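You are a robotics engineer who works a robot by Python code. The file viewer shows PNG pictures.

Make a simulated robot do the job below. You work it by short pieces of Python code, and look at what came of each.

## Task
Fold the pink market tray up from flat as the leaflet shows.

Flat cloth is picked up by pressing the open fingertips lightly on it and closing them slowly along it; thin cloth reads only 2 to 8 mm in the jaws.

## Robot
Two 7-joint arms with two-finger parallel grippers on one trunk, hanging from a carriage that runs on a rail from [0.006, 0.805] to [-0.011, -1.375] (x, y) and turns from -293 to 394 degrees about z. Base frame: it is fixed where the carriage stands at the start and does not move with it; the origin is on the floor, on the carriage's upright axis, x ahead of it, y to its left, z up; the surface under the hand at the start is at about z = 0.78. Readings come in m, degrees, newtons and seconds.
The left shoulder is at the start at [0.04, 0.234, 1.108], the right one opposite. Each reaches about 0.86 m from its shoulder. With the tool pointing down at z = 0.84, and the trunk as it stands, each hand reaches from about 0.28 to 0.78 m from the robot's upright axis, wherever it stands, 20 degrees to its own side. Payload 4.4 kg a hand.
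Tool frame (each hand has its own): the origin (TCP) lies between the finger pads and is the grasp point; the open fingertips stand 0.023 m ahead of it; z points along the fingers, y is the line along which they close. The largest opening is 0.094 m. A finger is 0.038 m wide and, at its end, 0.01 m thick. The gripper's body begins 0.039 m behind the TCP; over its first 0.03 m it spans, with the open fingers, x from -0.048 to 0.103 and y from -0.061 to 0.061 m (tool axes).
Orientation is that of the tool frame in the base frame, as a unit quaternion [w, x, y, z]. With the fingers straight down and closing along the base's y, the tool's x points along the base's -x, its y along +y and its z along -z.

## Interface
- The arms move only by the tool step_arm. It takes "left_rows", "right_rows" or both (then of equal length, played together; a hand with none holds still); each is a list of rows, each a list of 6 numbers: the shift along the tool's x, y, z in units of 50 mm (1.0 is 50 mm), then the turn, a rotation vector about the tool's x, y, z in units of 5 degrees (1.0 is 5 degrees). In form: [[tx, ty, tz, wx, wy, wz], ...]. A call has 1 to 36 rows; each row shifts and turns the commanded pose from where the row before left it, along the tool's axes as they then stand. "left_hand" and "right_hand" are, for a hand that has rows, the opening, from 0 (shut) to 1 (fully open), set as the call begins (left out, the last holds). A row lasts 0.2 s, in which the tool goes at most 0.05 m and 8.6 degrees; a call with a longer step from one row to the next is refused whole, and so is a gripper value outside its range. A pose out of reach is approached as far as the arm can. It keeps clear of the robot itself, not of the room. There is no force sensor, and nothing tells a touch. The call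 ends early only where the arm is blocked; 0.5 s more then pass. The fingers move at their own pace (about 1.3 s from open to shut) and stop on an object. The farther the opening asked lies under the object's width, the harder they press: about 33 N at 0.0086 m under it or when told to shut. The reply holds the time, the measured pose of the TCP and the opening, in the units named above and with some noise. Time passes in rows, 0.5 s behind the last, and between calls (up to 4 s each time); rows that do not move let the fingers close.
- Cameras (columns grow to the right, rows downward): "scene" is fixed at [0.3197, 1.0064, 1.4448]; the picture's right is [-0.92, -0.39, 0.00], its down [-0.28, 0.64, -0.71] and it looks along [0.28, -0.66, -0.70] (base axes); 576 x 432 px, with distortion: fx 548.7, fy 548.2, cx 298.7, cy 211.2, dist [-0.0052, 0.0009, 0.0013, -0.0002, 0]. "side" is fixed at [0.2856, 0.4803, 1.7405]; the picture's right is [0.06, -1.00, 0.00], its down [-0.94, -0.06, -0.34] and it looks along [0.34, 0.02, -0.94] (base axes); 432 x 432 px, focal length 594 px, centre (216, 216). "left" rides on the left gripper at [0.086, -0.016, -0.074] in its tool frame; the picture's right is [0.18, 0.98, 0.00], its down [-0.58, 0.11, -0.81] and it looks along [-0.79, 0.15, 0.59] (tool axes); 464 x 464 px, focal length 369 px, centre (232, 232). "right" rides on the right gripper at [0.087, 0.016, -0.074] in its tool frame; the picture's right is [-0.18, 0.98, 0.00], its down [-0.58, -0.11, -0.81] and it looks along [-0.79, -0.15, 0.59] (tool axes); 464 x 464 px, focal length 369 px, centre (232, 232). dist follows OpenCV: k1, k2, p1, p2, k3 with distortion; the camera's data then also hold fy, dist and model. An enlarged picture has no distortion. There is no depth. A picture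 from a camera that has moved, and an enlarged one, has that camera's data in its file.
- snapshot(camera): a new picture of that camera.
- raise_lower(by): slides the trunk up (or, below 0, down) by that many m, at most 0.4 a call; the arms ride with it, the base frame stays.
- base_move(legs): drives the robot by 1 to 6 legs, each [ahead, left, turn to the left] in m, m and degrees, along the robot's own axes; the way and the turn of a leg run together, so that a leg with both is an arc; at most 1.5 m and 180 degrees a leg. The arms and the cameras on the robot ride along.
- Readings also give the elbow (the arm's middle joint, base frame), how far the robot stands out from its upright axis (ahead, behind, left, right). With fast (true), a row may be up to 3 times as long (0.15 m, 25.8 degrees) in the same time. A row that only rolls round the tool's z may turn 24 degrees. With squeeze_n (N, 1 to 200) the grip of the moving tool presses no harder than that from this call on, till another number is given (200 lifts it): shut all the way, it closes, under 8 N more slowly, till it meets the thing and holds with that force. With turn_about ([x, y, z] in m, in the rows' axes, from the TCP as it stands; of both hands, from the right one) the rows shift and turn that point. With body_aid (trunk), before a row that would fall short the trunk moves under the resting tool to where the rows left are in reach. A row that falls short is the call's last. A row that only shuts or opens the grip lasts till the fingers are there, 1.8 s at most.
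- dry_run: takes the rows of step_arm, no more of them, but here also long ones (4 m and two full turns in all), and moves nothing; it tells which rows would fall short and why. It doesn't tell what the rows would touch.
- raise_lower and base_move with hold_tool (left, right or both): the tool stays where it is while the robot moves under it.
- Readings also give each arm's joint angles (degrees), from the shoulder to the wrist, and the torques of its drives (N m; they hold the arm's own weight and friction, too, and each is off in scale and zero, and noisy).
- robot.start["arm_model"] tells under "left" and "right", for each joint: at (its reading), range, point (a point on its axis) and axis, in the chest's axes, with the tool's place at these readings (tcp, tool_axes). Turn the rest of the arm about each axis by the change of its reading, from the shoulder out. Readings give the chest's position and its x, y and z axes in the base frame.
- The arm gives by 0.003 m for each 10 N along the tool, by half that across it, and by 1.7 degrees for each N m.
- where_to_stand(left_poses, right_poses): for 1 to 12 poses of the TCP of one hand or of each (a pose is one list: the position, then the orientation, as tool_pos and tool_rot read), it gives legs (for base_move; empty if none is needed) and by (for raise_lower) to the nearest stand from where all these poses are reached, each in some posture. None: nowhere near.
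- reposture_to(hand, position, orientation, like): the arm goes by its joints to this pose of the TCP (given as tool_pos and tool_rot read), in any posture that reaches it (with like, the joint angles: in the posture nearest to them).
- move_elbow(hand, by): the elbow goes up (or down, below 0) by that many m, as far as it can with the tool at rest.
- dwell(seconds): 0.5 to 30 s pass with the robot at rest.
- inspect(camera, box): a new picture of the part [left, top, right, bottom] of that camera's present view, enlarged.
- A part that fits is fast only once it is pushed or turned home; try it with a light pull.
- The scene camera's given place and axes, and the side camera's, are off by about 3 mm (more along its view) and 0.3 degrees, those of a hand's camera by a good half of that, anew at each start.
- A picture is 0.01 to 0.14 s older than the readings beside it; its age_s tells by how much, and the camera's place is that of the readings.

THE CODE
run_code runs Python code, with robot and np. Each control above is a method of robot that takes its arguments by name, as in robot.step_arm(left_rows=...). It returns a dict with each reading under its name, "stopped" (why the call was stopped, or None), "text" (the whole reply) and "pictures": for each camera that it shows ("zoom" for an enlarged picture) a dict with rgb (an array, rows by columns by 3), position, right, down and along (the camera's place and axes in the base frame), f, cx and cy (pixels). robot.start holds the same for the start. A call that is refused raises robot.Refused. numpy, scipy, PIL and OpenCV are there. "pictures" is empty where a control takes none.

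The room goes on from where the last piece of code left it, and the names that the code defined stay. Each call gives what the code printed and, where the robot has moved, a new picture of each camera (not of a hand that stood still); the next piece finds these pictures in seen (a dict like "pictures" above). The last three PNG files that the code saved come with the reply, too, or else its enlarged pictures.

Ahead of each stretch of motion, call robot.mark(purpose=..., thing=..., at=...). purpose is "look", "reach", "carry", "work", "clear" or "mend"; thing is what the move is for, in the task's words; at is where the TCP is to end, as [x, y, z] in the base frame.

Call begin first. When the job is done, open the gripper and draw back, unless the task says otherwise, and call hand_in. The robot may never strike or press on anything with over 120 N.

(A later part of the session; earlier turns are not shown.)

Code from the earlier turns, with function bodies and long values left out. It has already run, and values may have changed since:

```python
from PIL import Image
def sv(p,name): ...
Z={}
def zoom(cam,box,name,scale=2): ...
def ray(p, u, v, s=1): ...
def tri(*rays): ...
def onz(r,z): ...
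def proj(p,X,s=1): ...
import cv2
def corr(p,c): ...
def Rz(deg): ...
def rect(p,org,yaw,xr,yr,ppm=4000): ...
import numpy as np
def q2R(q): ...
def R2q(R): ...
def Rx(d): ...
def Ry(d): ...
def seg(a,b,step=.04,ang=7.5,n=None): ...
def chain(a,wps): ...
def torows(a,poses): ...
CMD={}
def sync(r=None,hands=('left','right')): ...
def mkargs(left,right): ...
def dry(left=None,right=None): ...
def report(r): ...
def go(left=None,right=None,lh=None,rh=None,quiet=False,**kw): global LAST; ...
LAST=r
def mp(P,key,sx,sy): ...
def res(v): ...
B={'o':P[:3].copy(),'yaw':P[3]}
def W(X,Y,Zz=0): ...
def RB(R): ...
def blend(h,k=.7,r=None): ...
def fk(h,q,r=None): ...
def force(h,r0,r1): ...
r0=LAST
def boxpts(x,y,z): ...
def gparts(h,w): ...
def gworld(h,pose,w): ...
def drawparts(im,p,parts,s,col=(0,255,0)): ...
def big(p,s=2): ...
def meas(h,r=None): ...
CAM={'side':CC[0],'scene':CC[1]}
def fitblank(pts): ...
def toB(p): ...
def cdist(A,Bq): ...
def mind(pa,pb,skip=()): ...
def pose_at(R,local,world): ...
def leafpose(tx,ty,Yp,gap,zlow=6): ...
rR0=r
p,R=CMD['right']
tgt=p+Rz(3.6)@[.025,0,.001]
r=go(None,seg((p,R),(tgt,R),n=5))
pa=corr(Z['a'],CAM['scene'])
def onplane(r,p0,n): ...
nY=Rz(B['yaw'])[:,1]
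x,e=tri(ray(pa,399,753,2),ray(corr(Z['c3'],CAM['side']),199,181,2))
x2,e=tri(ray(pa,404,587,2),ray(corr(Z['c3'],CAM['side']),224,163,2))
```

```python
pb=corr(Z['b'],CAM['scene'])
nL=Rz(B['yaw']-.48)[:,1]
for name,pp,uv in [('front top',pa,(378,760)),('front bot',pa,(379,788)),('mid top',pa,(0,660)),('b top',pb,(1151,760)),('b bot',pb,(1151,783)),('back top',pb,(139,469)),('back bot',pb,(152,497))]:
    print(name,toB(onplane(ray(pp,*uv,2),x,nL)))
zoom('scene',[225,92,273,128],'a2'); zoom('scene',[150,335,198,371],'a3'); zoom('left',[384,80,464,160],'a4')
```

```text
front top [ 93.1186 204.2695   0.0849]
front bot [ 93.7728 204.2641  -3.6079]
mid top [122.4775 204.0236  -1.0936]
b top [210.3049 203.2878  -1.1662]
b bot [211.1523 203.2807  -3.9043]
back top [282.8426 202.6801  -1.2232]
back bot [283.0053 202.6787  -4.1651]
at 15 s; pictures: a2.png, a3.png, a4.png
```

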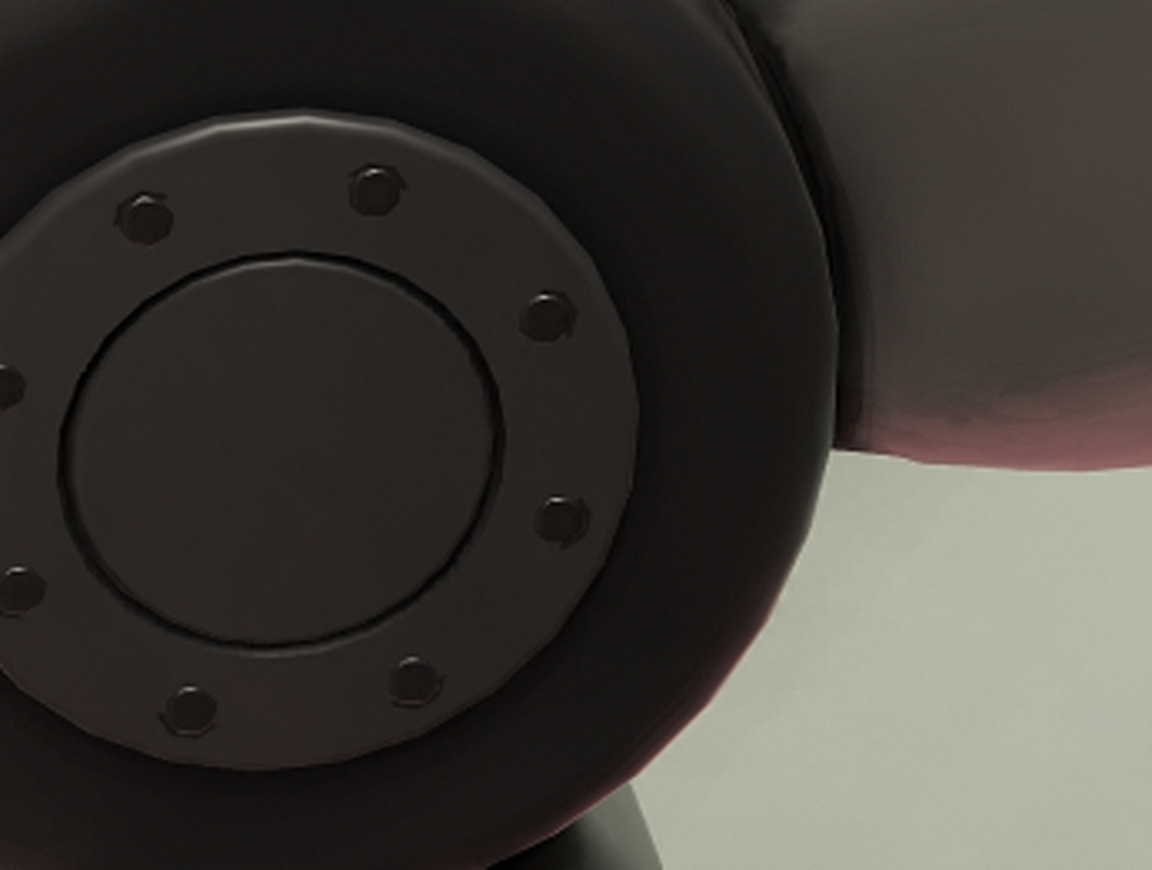

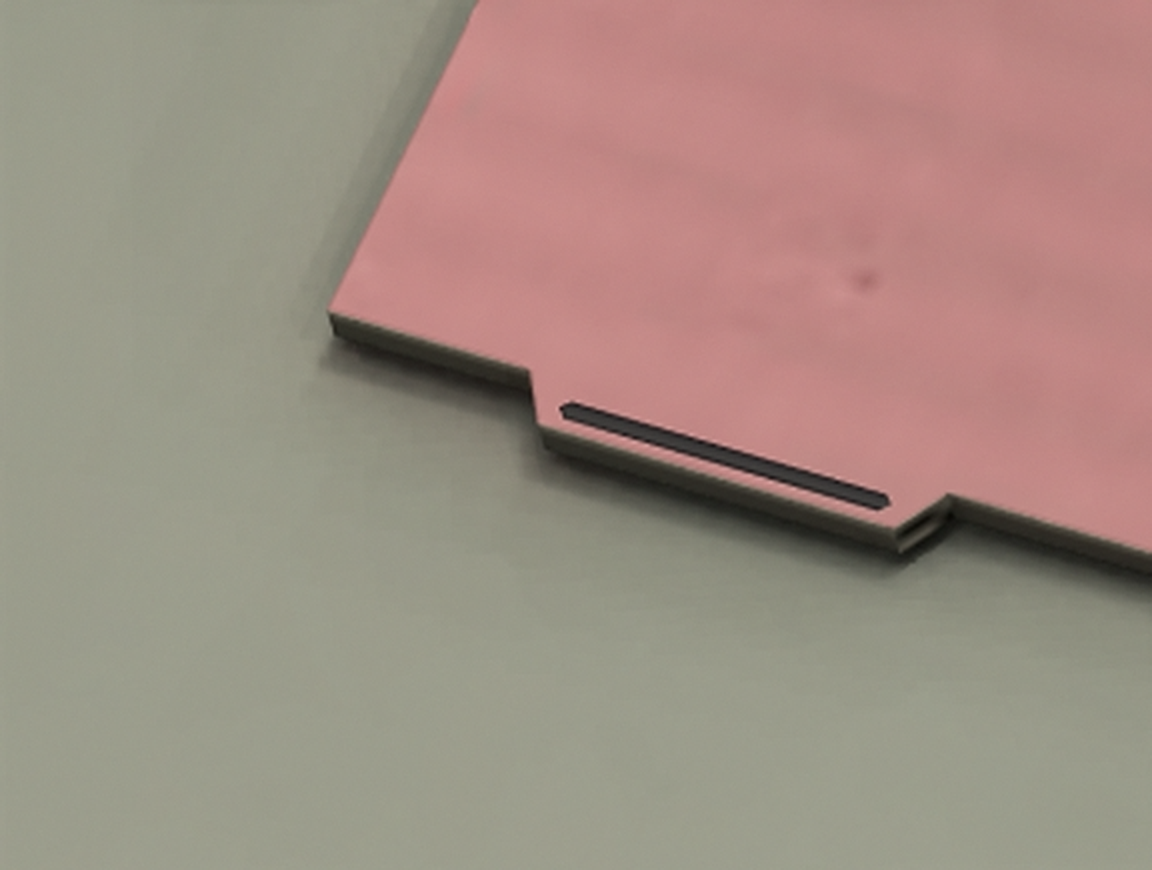

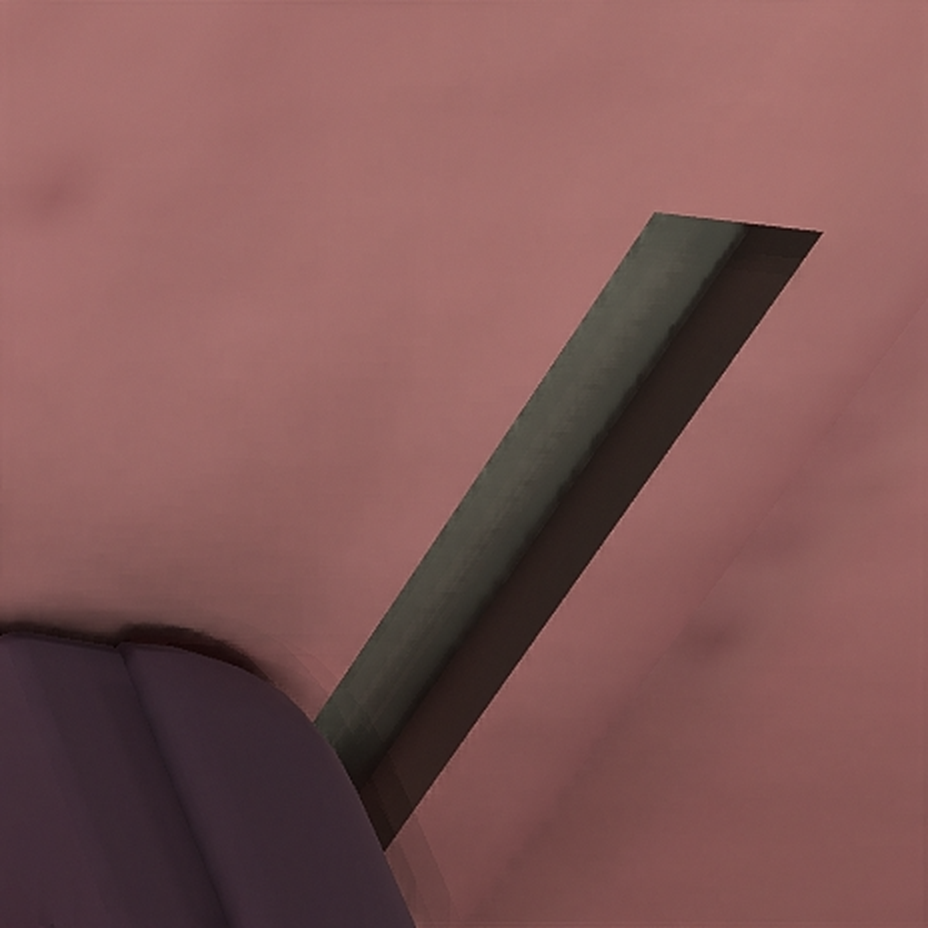

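```python
pl,Rl=CMD['left']; pr,Rr=CMD['right']; ux=Rz(5)@np.array([1.,0,0])
Lp=chain(CMD['left'],[(pl+[0,0,-.010]-.003*ux,Rl,dict(n=3)),(pl+[0,0,-.010]-.009*ux,Rl,dict(n=4))])
Rp=[(pr,Rr)]*3+seg((pr,Rr),(pr+.009*ux+[0,0,-.001],Rr),n=4)
robot.mark(purpose='mend',thing='leaflet',at=list(Rp[-1][0]))
r=go(Lp,Rp)
print(force('left',r0,r),force('right',rR0,r),r['left_joint torques'],r['right_joint torques'])
zoom('scene',[140,285,188,327],'a');
```

```text
left pos [0.5847 0.5041 0.8069] err mm [12.1 -0.8 16. ] deg [ 0.03 -1.15  0.05] w 0.0937 q [72.1, 15.2, -84.8, 76.2, 72.1, -85.7, 62.9]
right pos [0.6992 0.4245 0.8305] err mm [-6.2  2.7  9.7] deg [1.01 0.87 2.2 ] w 0.094 q [75.6, 4.4, -78.2, 40.2, 79.1, -79.1, 34.0]
[19.3263  1.4891 29.7766] [-32.102   -2.0001  20.0271] [-1.04, -1.62, -4.93, 4.41, 3.2, -1.55, 0.33] [25.48, 4.73, 5.73, -5.85, -3.2, 5.17, 1.01]
at 16 s; pictures: scene, right, side, a.png
```

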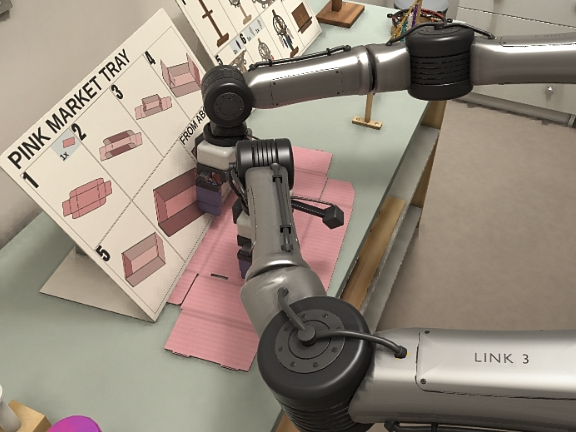

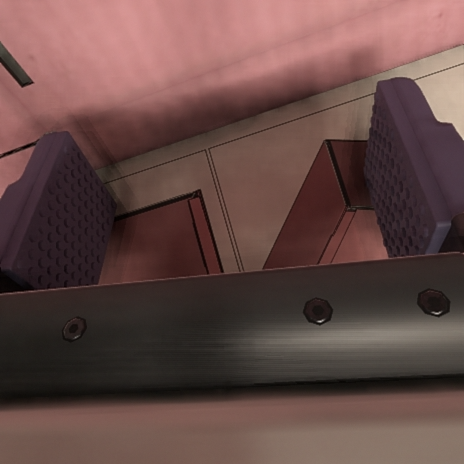

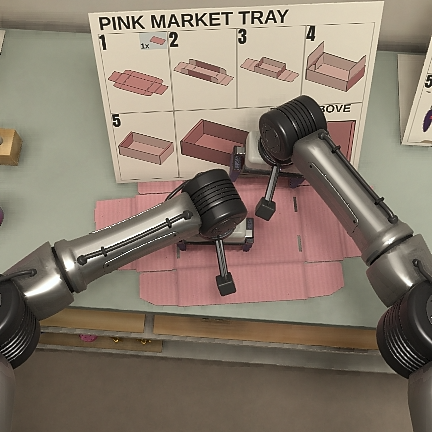

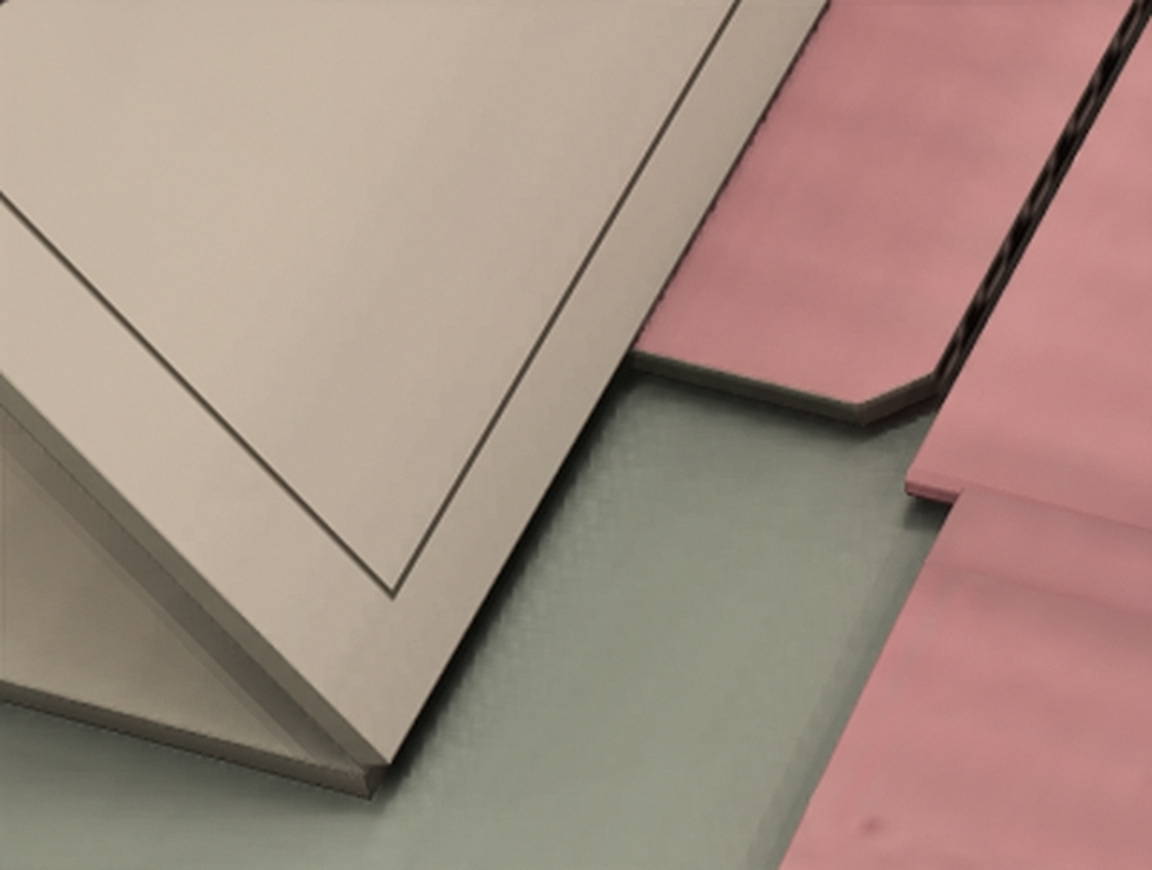

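```python
def wrench(h,r0,r1):
    p,R,pts,ax=fk(h,r1[h+'_joint angles'],r1); tip=p+R[:,2]*.023
    J=np.array([np.r_[np.cross(ax[i],tip-pts[i]),ax[i]] for i in range(7)])
    d=np.array(r1[h+'_joint torques'])-np.array(r0[h+'_joint torques']); w=1/np.array([.6,.6,.4,.4,.1,.1,.1])
    A=np.vstack([J*w[:,None],np.c_[np.zeros((3,3)),np.eye(3)/1.0]])
    x=-np.linalg.lstsq(A,np.r_[d*w,0,0,0],rcond=None)[0]
    return np.round(x,2), np.round(J@(-x)-d,2)
print(wrench('left',r0,LAST)); print(wrench('right',rR0,LAST))
print(LAST['text'])
zoom('side',[80,150,240,310],'c4'); zoom('right',[0,20,232,252],'b'); zoom('scene',[180,170,260,230],'cc')
```

```text
(array([22.74, -0.16, 28.93,  0.33,  0.66, -0.21]), array([ 0.55, -0.08, -0.38, -0.11,  0.02,  0.01, -0.  ]))
(array([-31.6 ,  -2.67,  20.27,   0.09,  -0.01,   0.95]), array([-0.95, -0.22,  1.32, -0.04, -0.08, -0.03, -0.02]))
time: 16.4
left_tool_pos: [0.5847, 0.5041, 0.8069]
left_tool_rot: [0.01, -0.024, 1.0, 0.0]
left_gripper_width: 0.0937
left_joint angles: [72.1, 15.2, -84.8, 76.2, 72.1, -85.7, 62.9]
left_joint torques: [-1.04, -1.62, -4.93, 4.41, 3.2, -1.55, 0.33]
left_elbow: [0.3918, 0.7703, 0.997]
right_tool_pos: [0.6992, 0.4245, 0.8305]
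right_tool_rot: [0.016, -0.009, 0.997, 0.079]
right_gripper_width: 0.094
right_joint angles: [75.6, 4.4, -78.2, 40.2, 79.1, -79.1, 34.0]
right_joint torques: [25.48, 4.73, 5.73, -5.85, -3.2, 5.17, 1.01]
right_elbow: [0.4122, 0.2359, 1.0199]
left joints allow a turn about the tool's z of: [230.0, -110.0]
right joints allow a turn about the tool's z of: [140.0, -200.0]
trunk travel left (down, up): [-0.325, 0.445]
robot x, y, heading: [0.0006, 0.4637, 1.1]
stands out: [0.746, 0.094, 0.374, 0.311]
chest position: [0.0056, 0.4614, 1.1086]
chest axes: [[0.9999, 0.0149, 0.0015], [-0.0149, 0.9999, -0.0004], [-0.0015, 0.0004, 1.0]]
at 16 s; pictures: c4.png, b.png, cc.png
```

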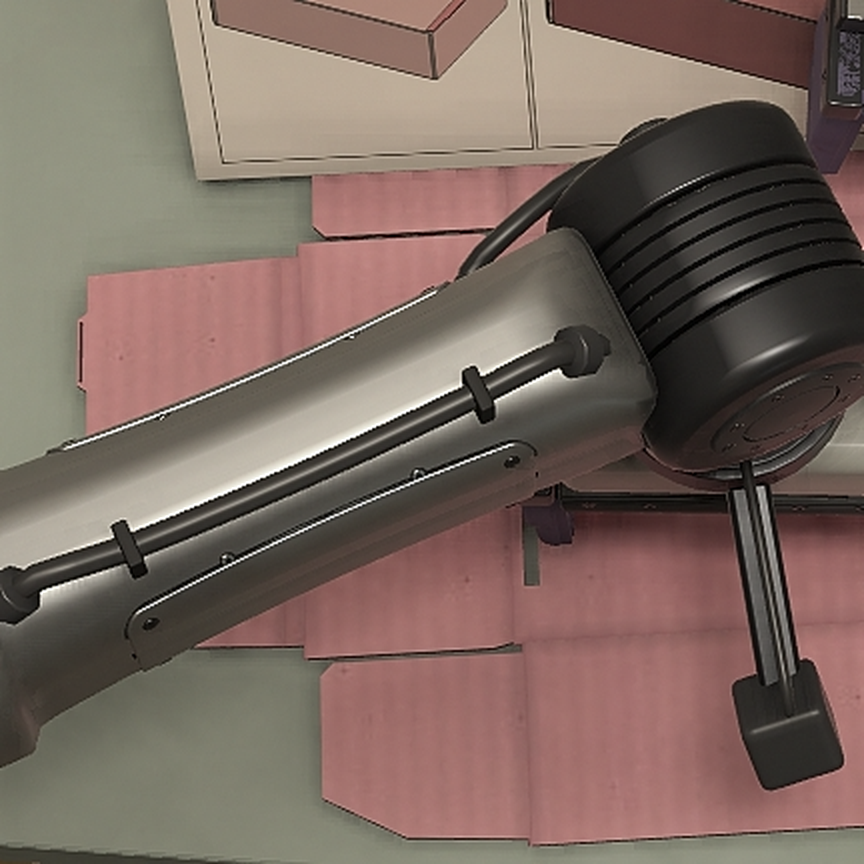

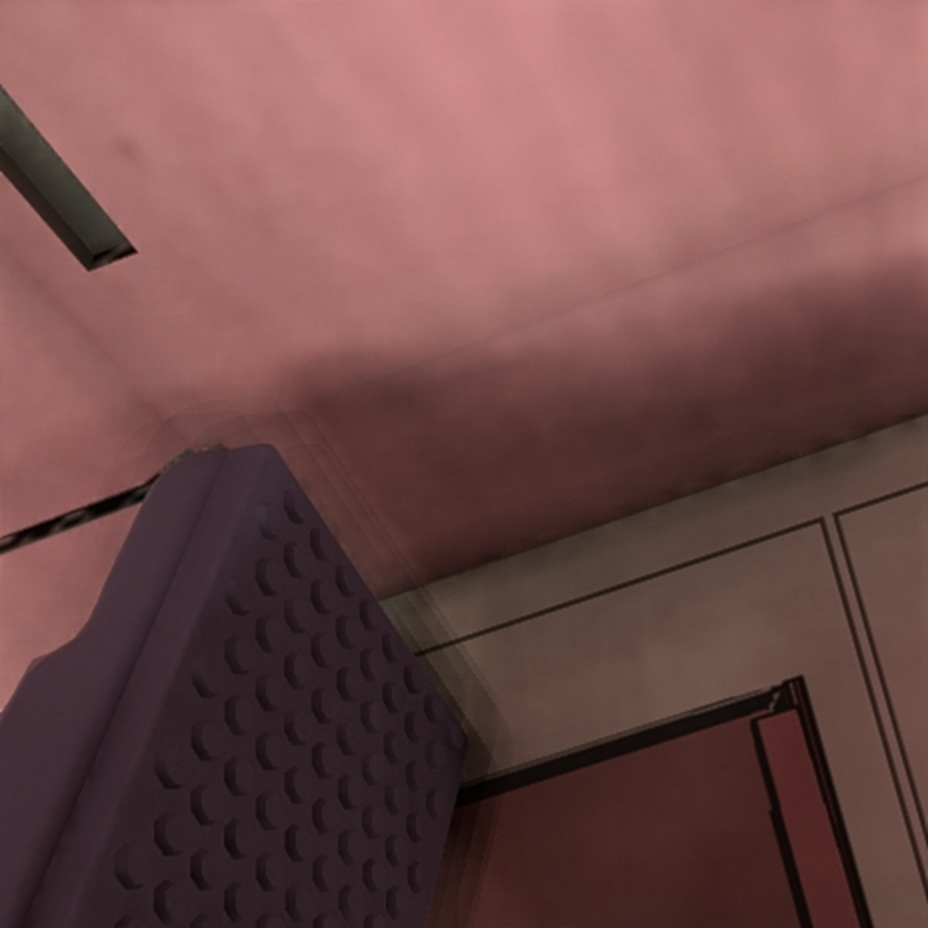

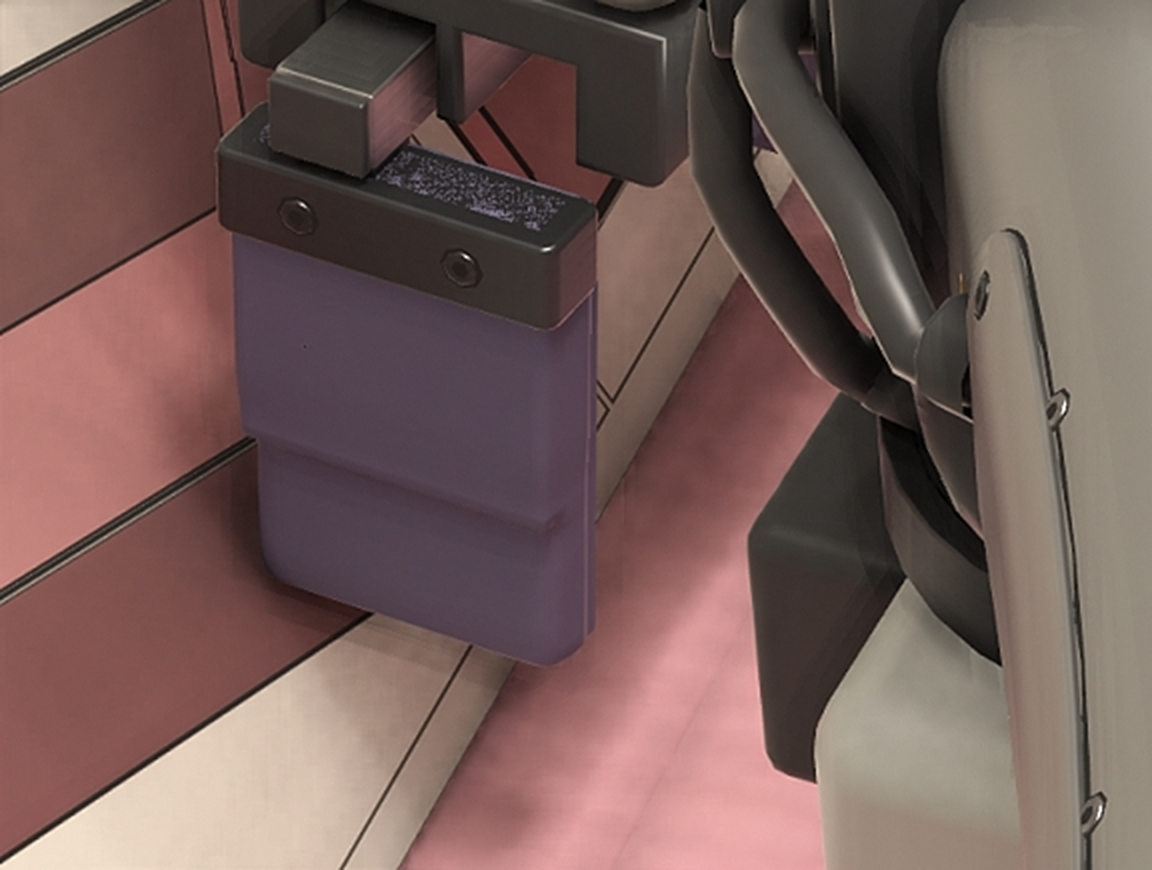

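```python
A0=Z['a']; A0c=Z['c4']
r=robot.dwell(seconds=6); LAST=r; report(r)
print(wrench('left',r0,LAST)); print(wrench('right',rR0,LAST))
zoom('scene',[140,285,188,327],'a'); zoom('right',[0,20,232,252],'b');
```

```text
left pos [0.5845 0.5041 0.8067] err mm [11.9 -0.8 15.8] deg [ 0.03 -1.26  0.05] w 0.0939 q [72.1, 15.2, -84.9, 76.4, 72.0, -85.7, 63.0]
right pos [0.6996 0.4247 0.8291] err mm [-5.8  2.9  8.3] deg [1.01 0.65 2.07] w 0.094 q [75.6, 4.4, -78.2, 40.1, 79.1, -79.0, 33.9]
(array([20.81, -0.03, 27.94,  0.08,  0.32, -0.13]), array([ 0.6 ,  0.  , -0.42, -0.05,  0.02,  0.02,  0.  ]))
(array([-35.39,  -4.3 ,  20.27,   0.65,  -0.84,   0.73]), array([-0.36,  0.27,  0.39,  0.27, -0.02, -0.  , -0.  ]))
at 22 s; pictures: scene, side, a.png, b.png
```

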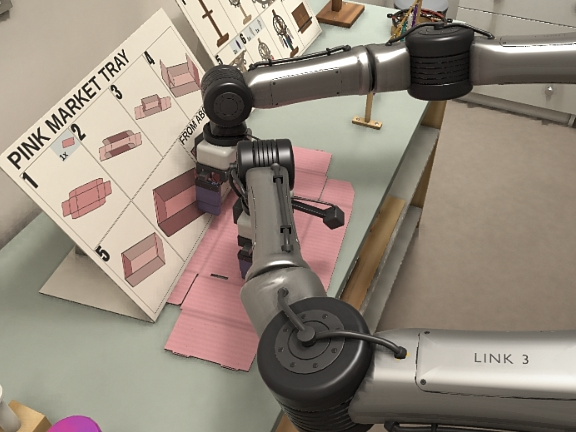

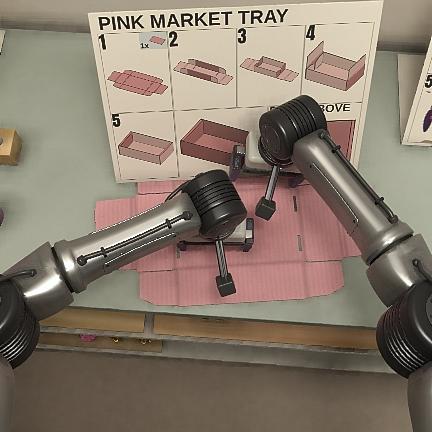

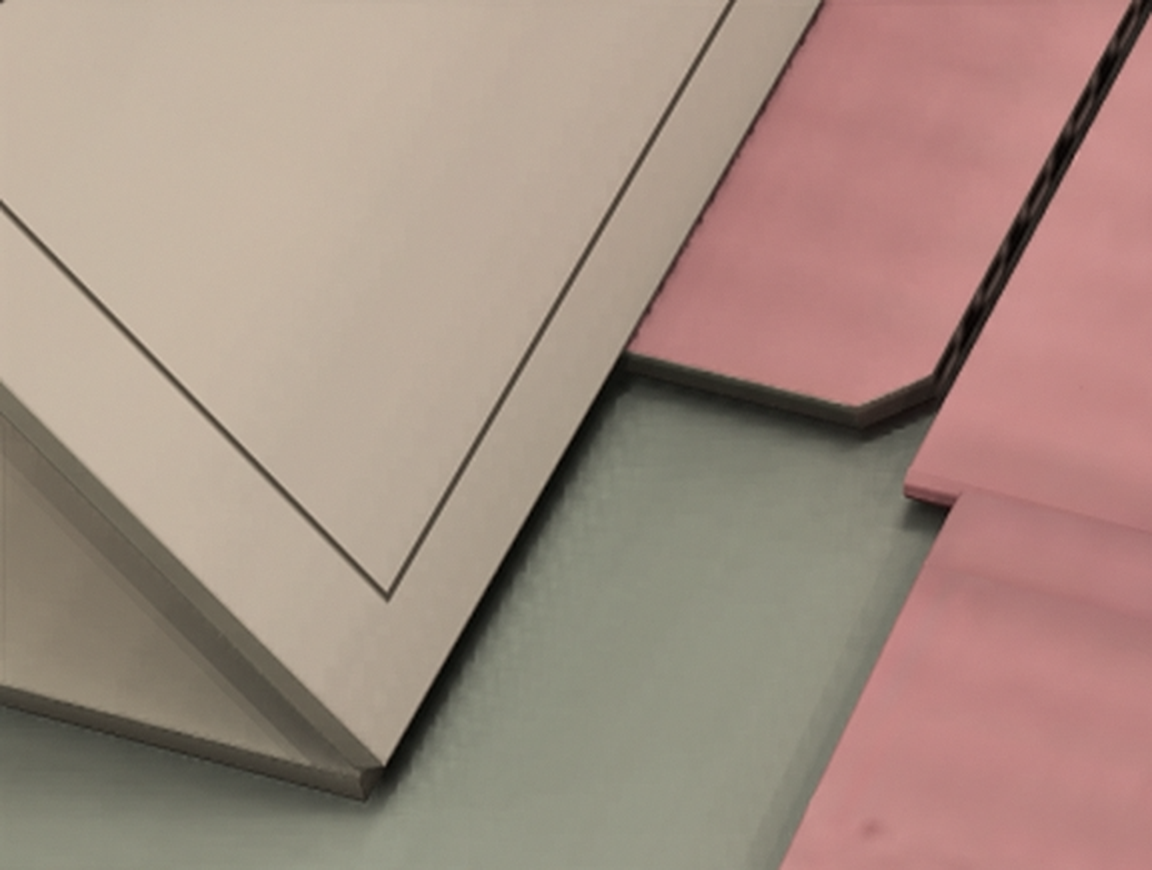

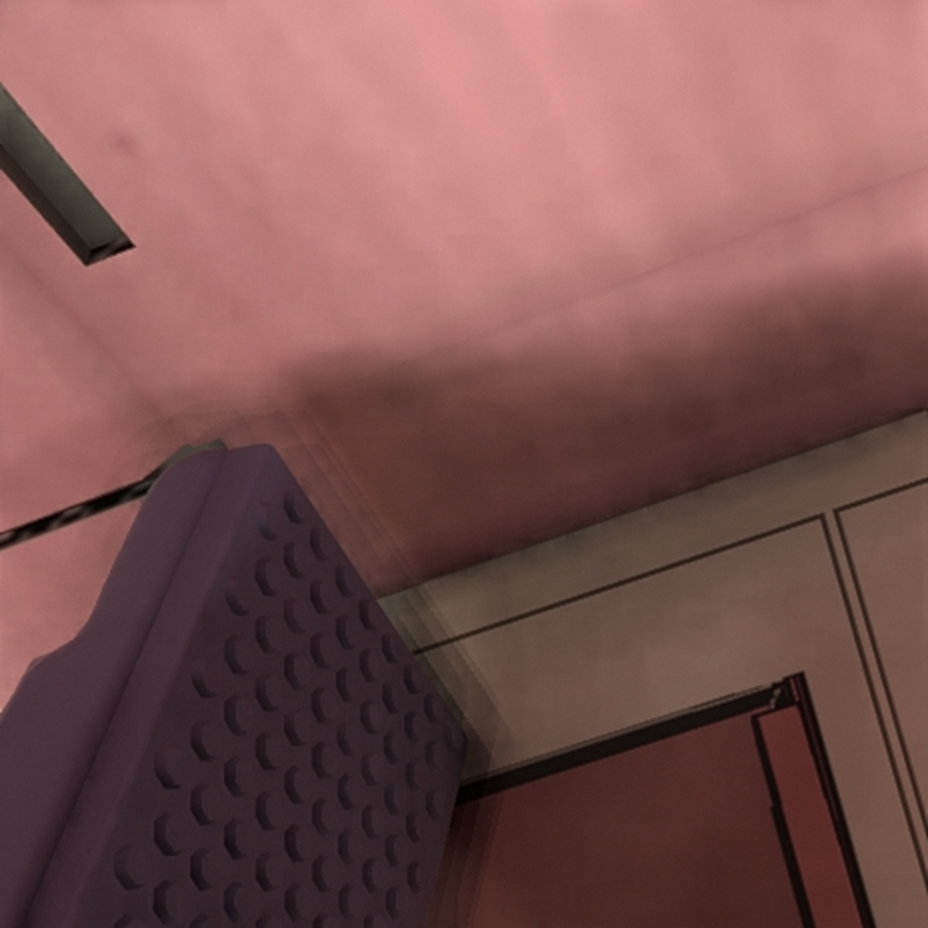

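```python
pl,Rl=CMD['left']; pr,Rr=CMD['right']; ux=Rz(6.5)@np.array([1.,0,0])
Rl2=Rx(1.5)@Ry(0.8)@Rl
Lp=chain(CMD['left'],[(pl+[0,0,-.008]-.003*ux,Rl2,dict(n=3)),(pl+[0,0,-.013]-.0095*ux,Rl2,dict(n=4))])
Rp=[(pr,Rr)]*3+seg((pr,Rr),(pr+.007*ux+[0,0,-.006],Rr),n=4)
robot.mark(purpose='mend',thing='leaflet',at=list(Rp[-1][0]))
r=go(Lp,Rp)
print(wrench('left',r0,LAST)); print(wrench('right',rR0,LAST)); print(r['left_joint torques'],r['right_joint torques'])
zoom('scene',[140,285,188,327],'a');
```

```text
STOPPED stopped in row 7 (right hand): the arm was blocked; the commanded pose is now the measured one
time: 24.0
left_tool_pos: [0.5798, 0.5043, 0.806]
left_tool_rot: [0.012, -0.034, 0.999, 0.001]
left_gripper_width: 0.094
left_joint angles: [72.0, 15.4, -84.4, 77.4, 71.6, -86.3, 64.5]
left_joint torques: [18.59, 0.4, 5.49, 0.78, -0.39, -0.23, 0.02]
left_elbow: [0.3903, 0.7741, 0.9954]
right_tool_pos: [0.6981, 0.426, 0.829]
right_tool_rot: [0.009, -0.013, 0.997, 0.079]
right_gripper_width: 0.094
right_joint angles: [75.8, 3.7, -77.4, 38.5, 79.4, -80.0, 32.4]
right_joint torques: [28.69, -1.31, 7.45, 0.19, 0.2, 0.39, 0.13]
right_elbow: [0.4118, 0.2383, 1.0218]
left joints allow a turn about the tool's z of: [230.0, -110.0]
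right joints allow a turn about the tool's z of: [10.0, -200.0]
trunk travel left (down, up): [-0.326, 0.444]
robot x, y, heading: [0.0006, 0.4638, 1.1]
stands out: [0.746, 0.094, 0.376, 0.306]
chest position: [0.003, 0.4614, 1.1067]
chest axes: [[0.9999, 0.0156, -0.0002], [-0.0156, 0.9999, 0.0002], [0.0002, -0.0002, 1.0]]
stopped in row 7 (right hand): the arm was blocked; the commanded pose is now the measured one
left pos [0.5798 0.5043 0.806 ] err mm [16.7  0.5 28.1] deg [-1.34 -2.19  1.17] w 0.094 q [72.0, 15.4, -84.4, 77.4, 71.6, -86.3, 64.5]
right pos [0.6981 0.426  0.829 ] err mm [-14.3   3.4  14.2] deg [1.   1.64 2.71] w 0.094 q [75.8, 3.7, -77.4, 38.5, 79.4, -80.0, 32.4]
(array([-2.24,  1.19,  5.64, -0.56, -0.28,  0.07]), array([ 0.72,  0.19, -0.53,  0.07,  0.03,  0.03,  0.01]))
(array([-1.68, -0.13,  1.14,  0.01, -0.44, -0.  ]), array([-1.12, -0.11,  1.55,  0.14, -0.1 , -0.03, -0.  ]))
[18.59, 0.4, 5.49, 0.78, -0.39, -0.23, 0.02] [28.69, -1.31, 7.45, 0.19, 0.2, 0.39, 0.13]
at 24 s; pictures: scene, left, side, a.png
```

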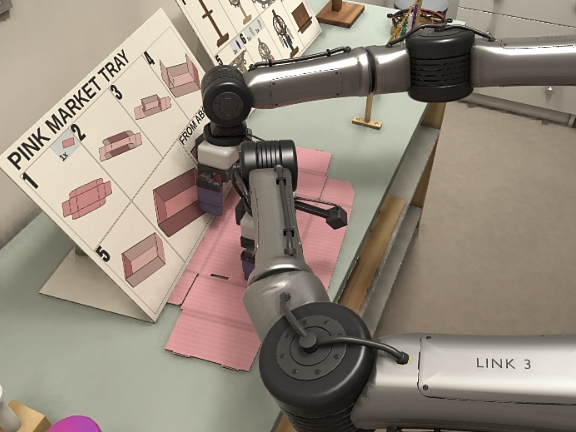

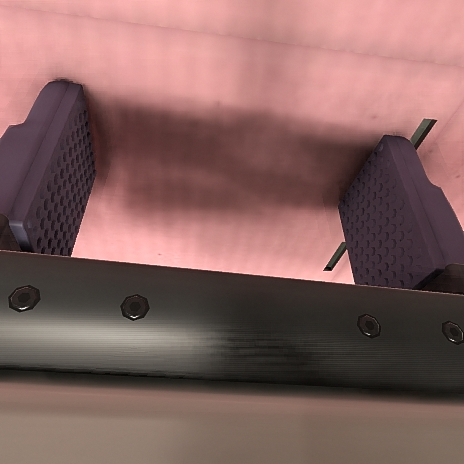

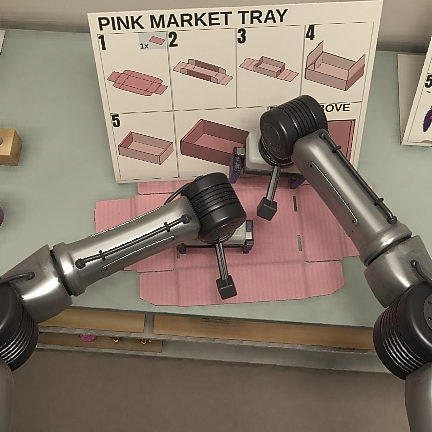

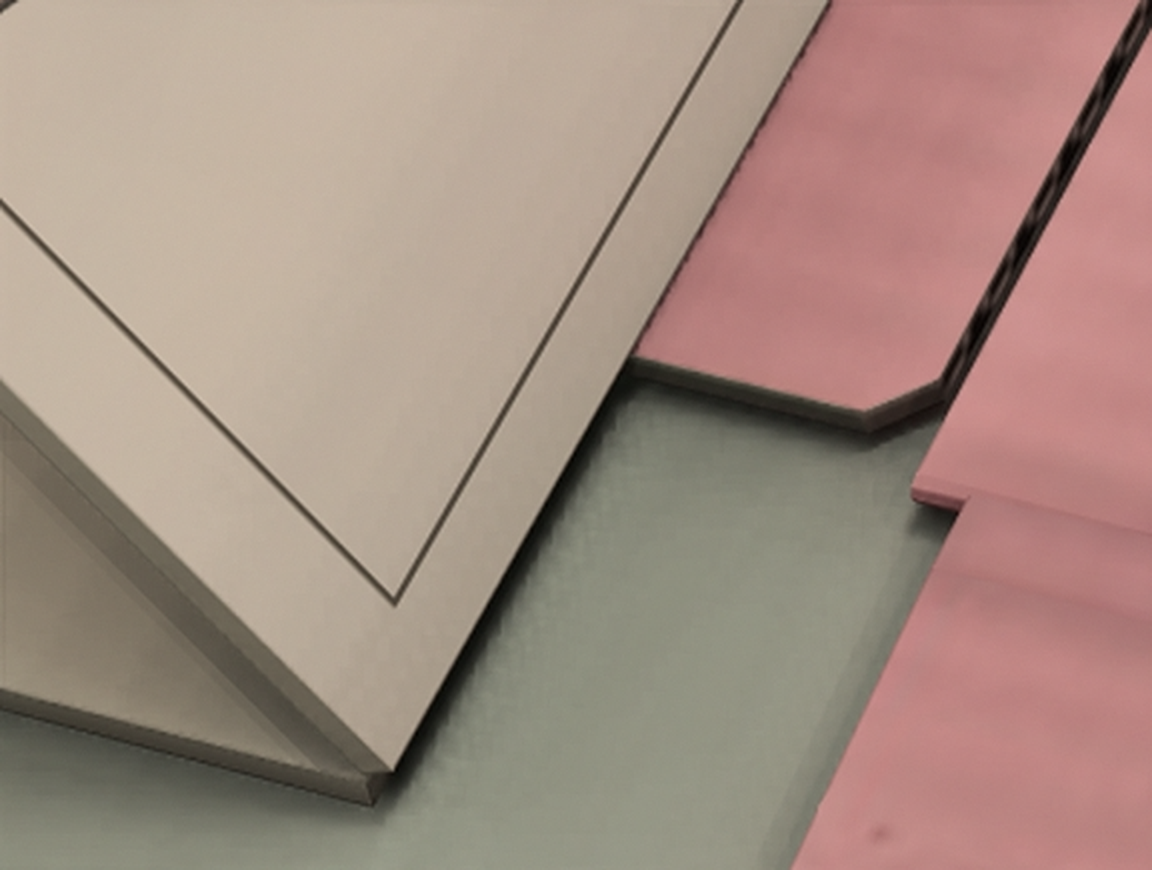

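```python
sync()
def montage(items,name,cols=2):
    ims=[]
    for cam,box in items:
        p=robot.inspect(camera=cam,box=box)['pictures']['zoom']; Z[name+str(len(ims))]=p
        ims.append(cv2.resize(np.asarray(p['rgb']).astype(np.uint8),(576,432) if cam=='scene' else (432,432),interpolation=cv2.INTER_AREA))
    wmax=max(i.shape[1] for i in ims); ims=[np.pad(i,((0,4),(0,wmax-i.shape[1]+4),(0,0))) for i in ims]
    while len(ims)%cols: ims.append(ims[0]*0)
    Image.fromarray(np.vstack([np.hstack(ims[i:i+cols]) for i in range(0,len(ims),cols)])).save(name+'.png')
montage([('scene',[150,335,198,371]),('scene',[215,345,263,381]),('scene',[305,135,353,171]),('scene',[330,170,378,206]),('scene',[32,275,80,311]),('scene',[350,105,398,141])],'m1')
p=robot.inspect(camera='scene',box=[146,306,166,326])['pictures']['zoom']; Z['corner']=p; Image.fromarray(big(p,2)).save('a.png')
p=robot.inspect(camera='scene',box=[160,294,184,312])['pictures']['zoom']; Z['junc']=p; Image.fromarray(big(p,2)).save('b.png')
```

```text
at 25 s; pictures: m1.png, a.png, b.png
```

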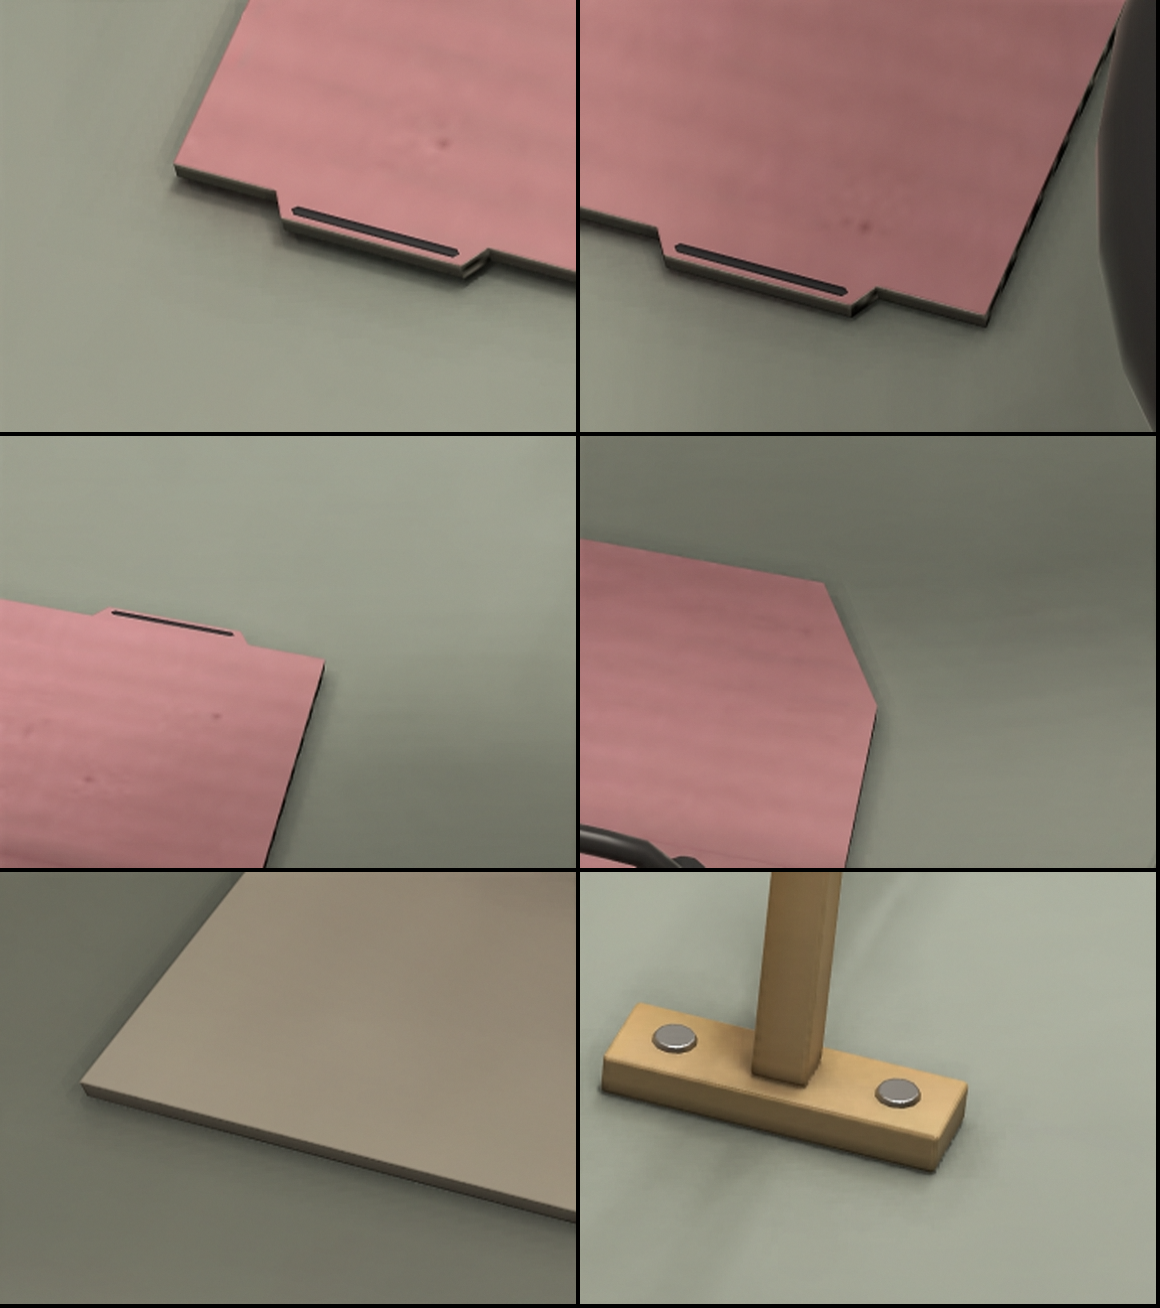

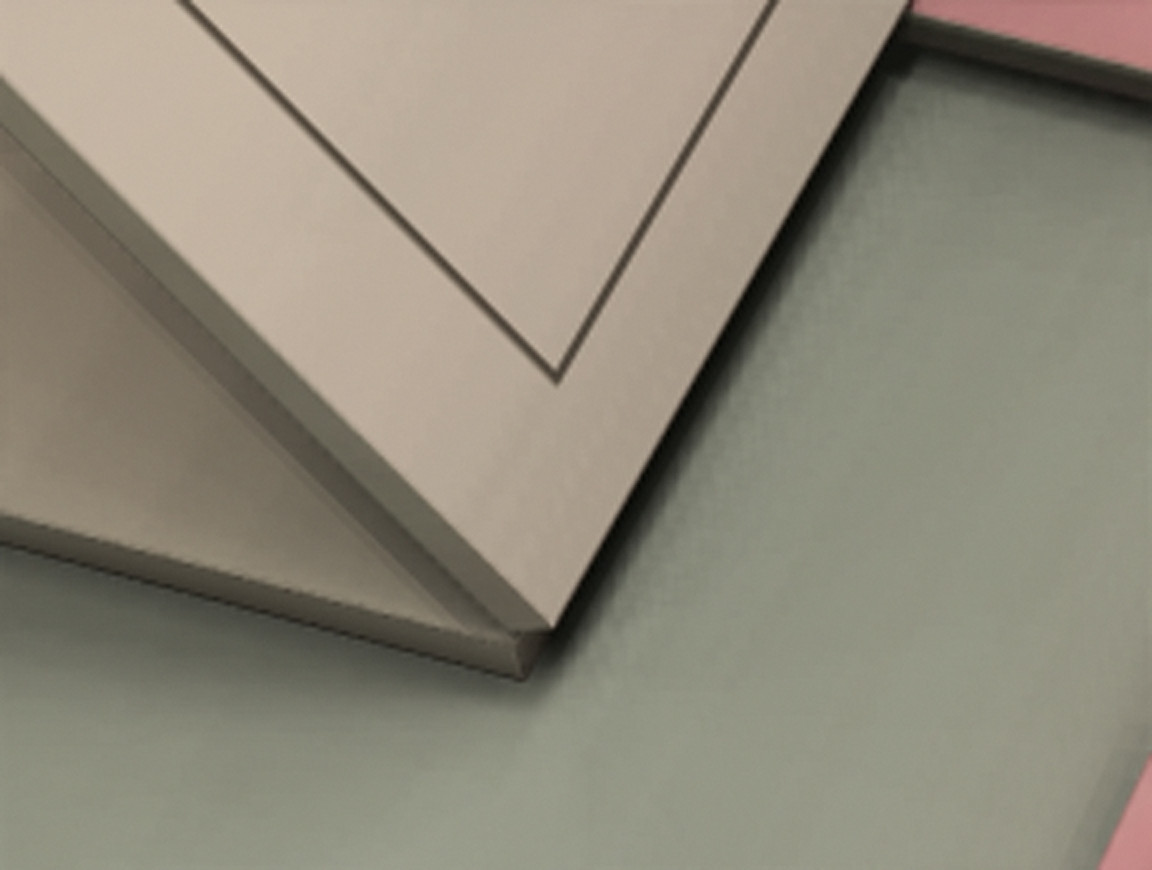

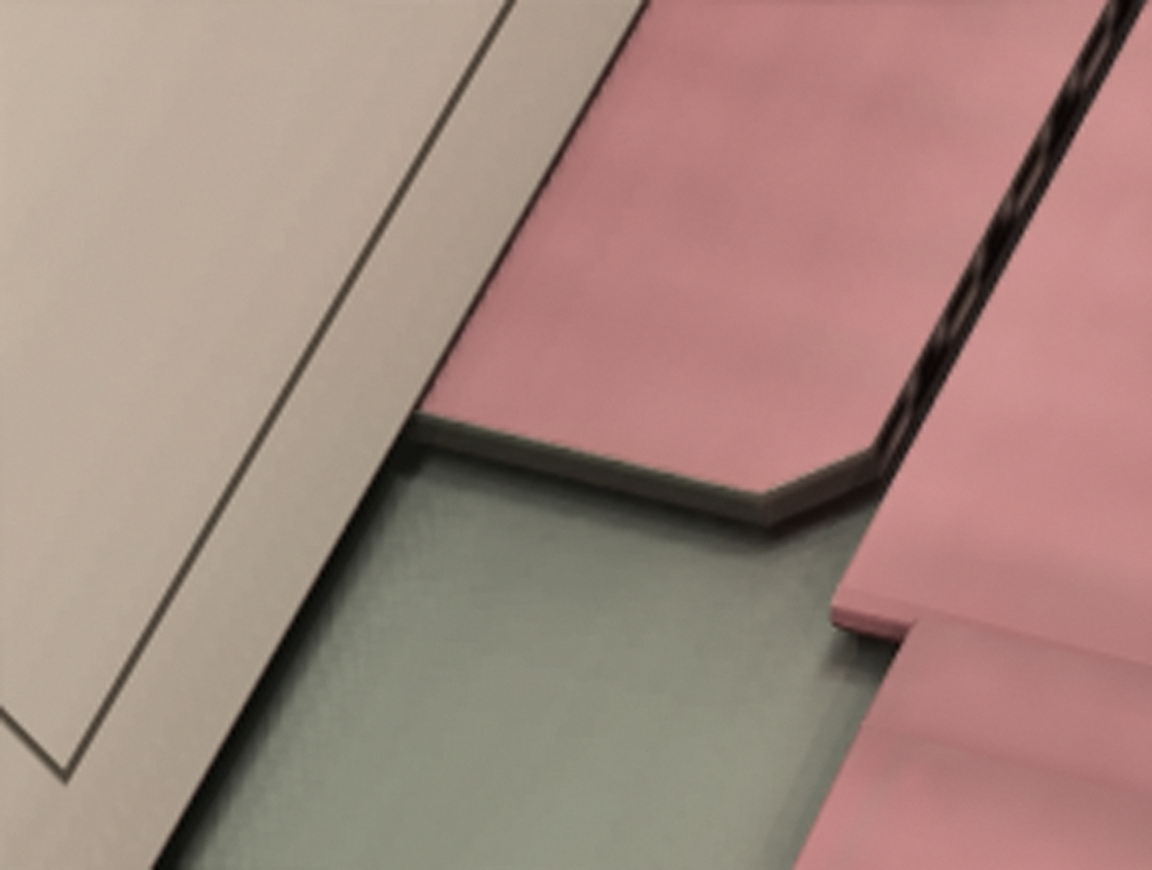

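```python
def slipmeas(name=None):
    # sub-pixel shift of the leaflet's lower edge against the ear, from the scene camera
    p=robot.inspect(camera='scene',box=[140,285,188,327])['pictures']['zoom']
    if name: Z[name]=p; Image.fromarray(big(p,2)).save(name+'.png')
    return p
pl,Rl=CMD['left']; pr,Rr=CMD['right']; ux=Rz(6.7)@np.array([1.,0,0])
Rl2=Rx(1.5)@Ry(1.5)@Rl
Lp=chain(CMD['left'],[(pl+[0,0,-.0150]-.006*ux,Rl2,dict(n=4)),(pl+[0,0,-.0195]-.0135*ux,Rl2,dict(n=5))])
Rp=[(pr,Rr)]*4+seg((pr,Rr),(pr+.0085*ux+[0,0,-.0095],Rr),n=5)
robot.mark(purpose='mend',thing='leaflet',at=list(Rp[-1][0]))
r=go(Lp,Rp)
print(wrench('left',r0,LAST)); print(wrench('right',rR0,LAST))
if r['stopped']: sync()
else:
    slipmeas('s0'); t0=r['time']
    r=robot.dwell(seconds=30); LAST=r; report(r); print(r['stopped'],t0,r['time'])
    print(wrench('left',r0,LAST)); print(wrench('right',rR0,LAST)); slipmeas('s1')
```

```text
left pos [0.5812 0.5034 0.8071] err mm [14.8  0.7 20.6] deg [-1.38 -1.62  0.89] w 0.0939 q [71.4, 15.3, -84.1, 77.3, 71.1, -86.6, 65.6]
right pos [0.7037 0.4295 0.8317] err mm [-2.8  2.5 12.2] deg [0.33 0.77 0.52] w 0.094 q [76.0, 1.5, -77.0, 33.9, 80.0, -80.5, 29.4]
(array([27.37,  3.16, 33.48, -1.  ,  0.57,  0.35]), array([ 0.69,  0.16, -0.48, -0.03,  0.03,  0.03,  0.01]))
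(array([-45.51,  -7.64,  27.98,   0.35,  -1.23,   0.06]), array([-0.82,  0.36,  1.1 ,  0.51, -0.07, -0.01,  0.01]))
left pos [0.5773 0.5023 0.8058] err mm [10.9 -0.4 19.3] deg [-1.28 -1.17  1.59] w 0.0933 q [71.3, 15.3, -84.1, 77.7, 71.3, -86.9, 66.6]
right pos [0.705  0.4278 0.8257] err mm [-1.5  0.8  6.2] deg [0.34 0.52 0.74] w 0.094 q [75.9, 1.1, -77.0, 32.7, 79.8, -79.8, 28.4]
None 27.1 57.1
(array([16.08,  2.94, 35.09, -1.49,  0.1 ,  0.73]), array([ 0.42,  0.26, -0.3 ,  0.06,  0.02,  0.03,  0.01]))
(array([-27.53,  -4.69,  17.17,   0.4 ,  -0.52,   0.51]), array([-0.98,  0.04,  1.54,  0.22, -0.09, -0.02, -0.  ]))
at 57 s; pictures: scene, right, side, s0.png, s1.png
```

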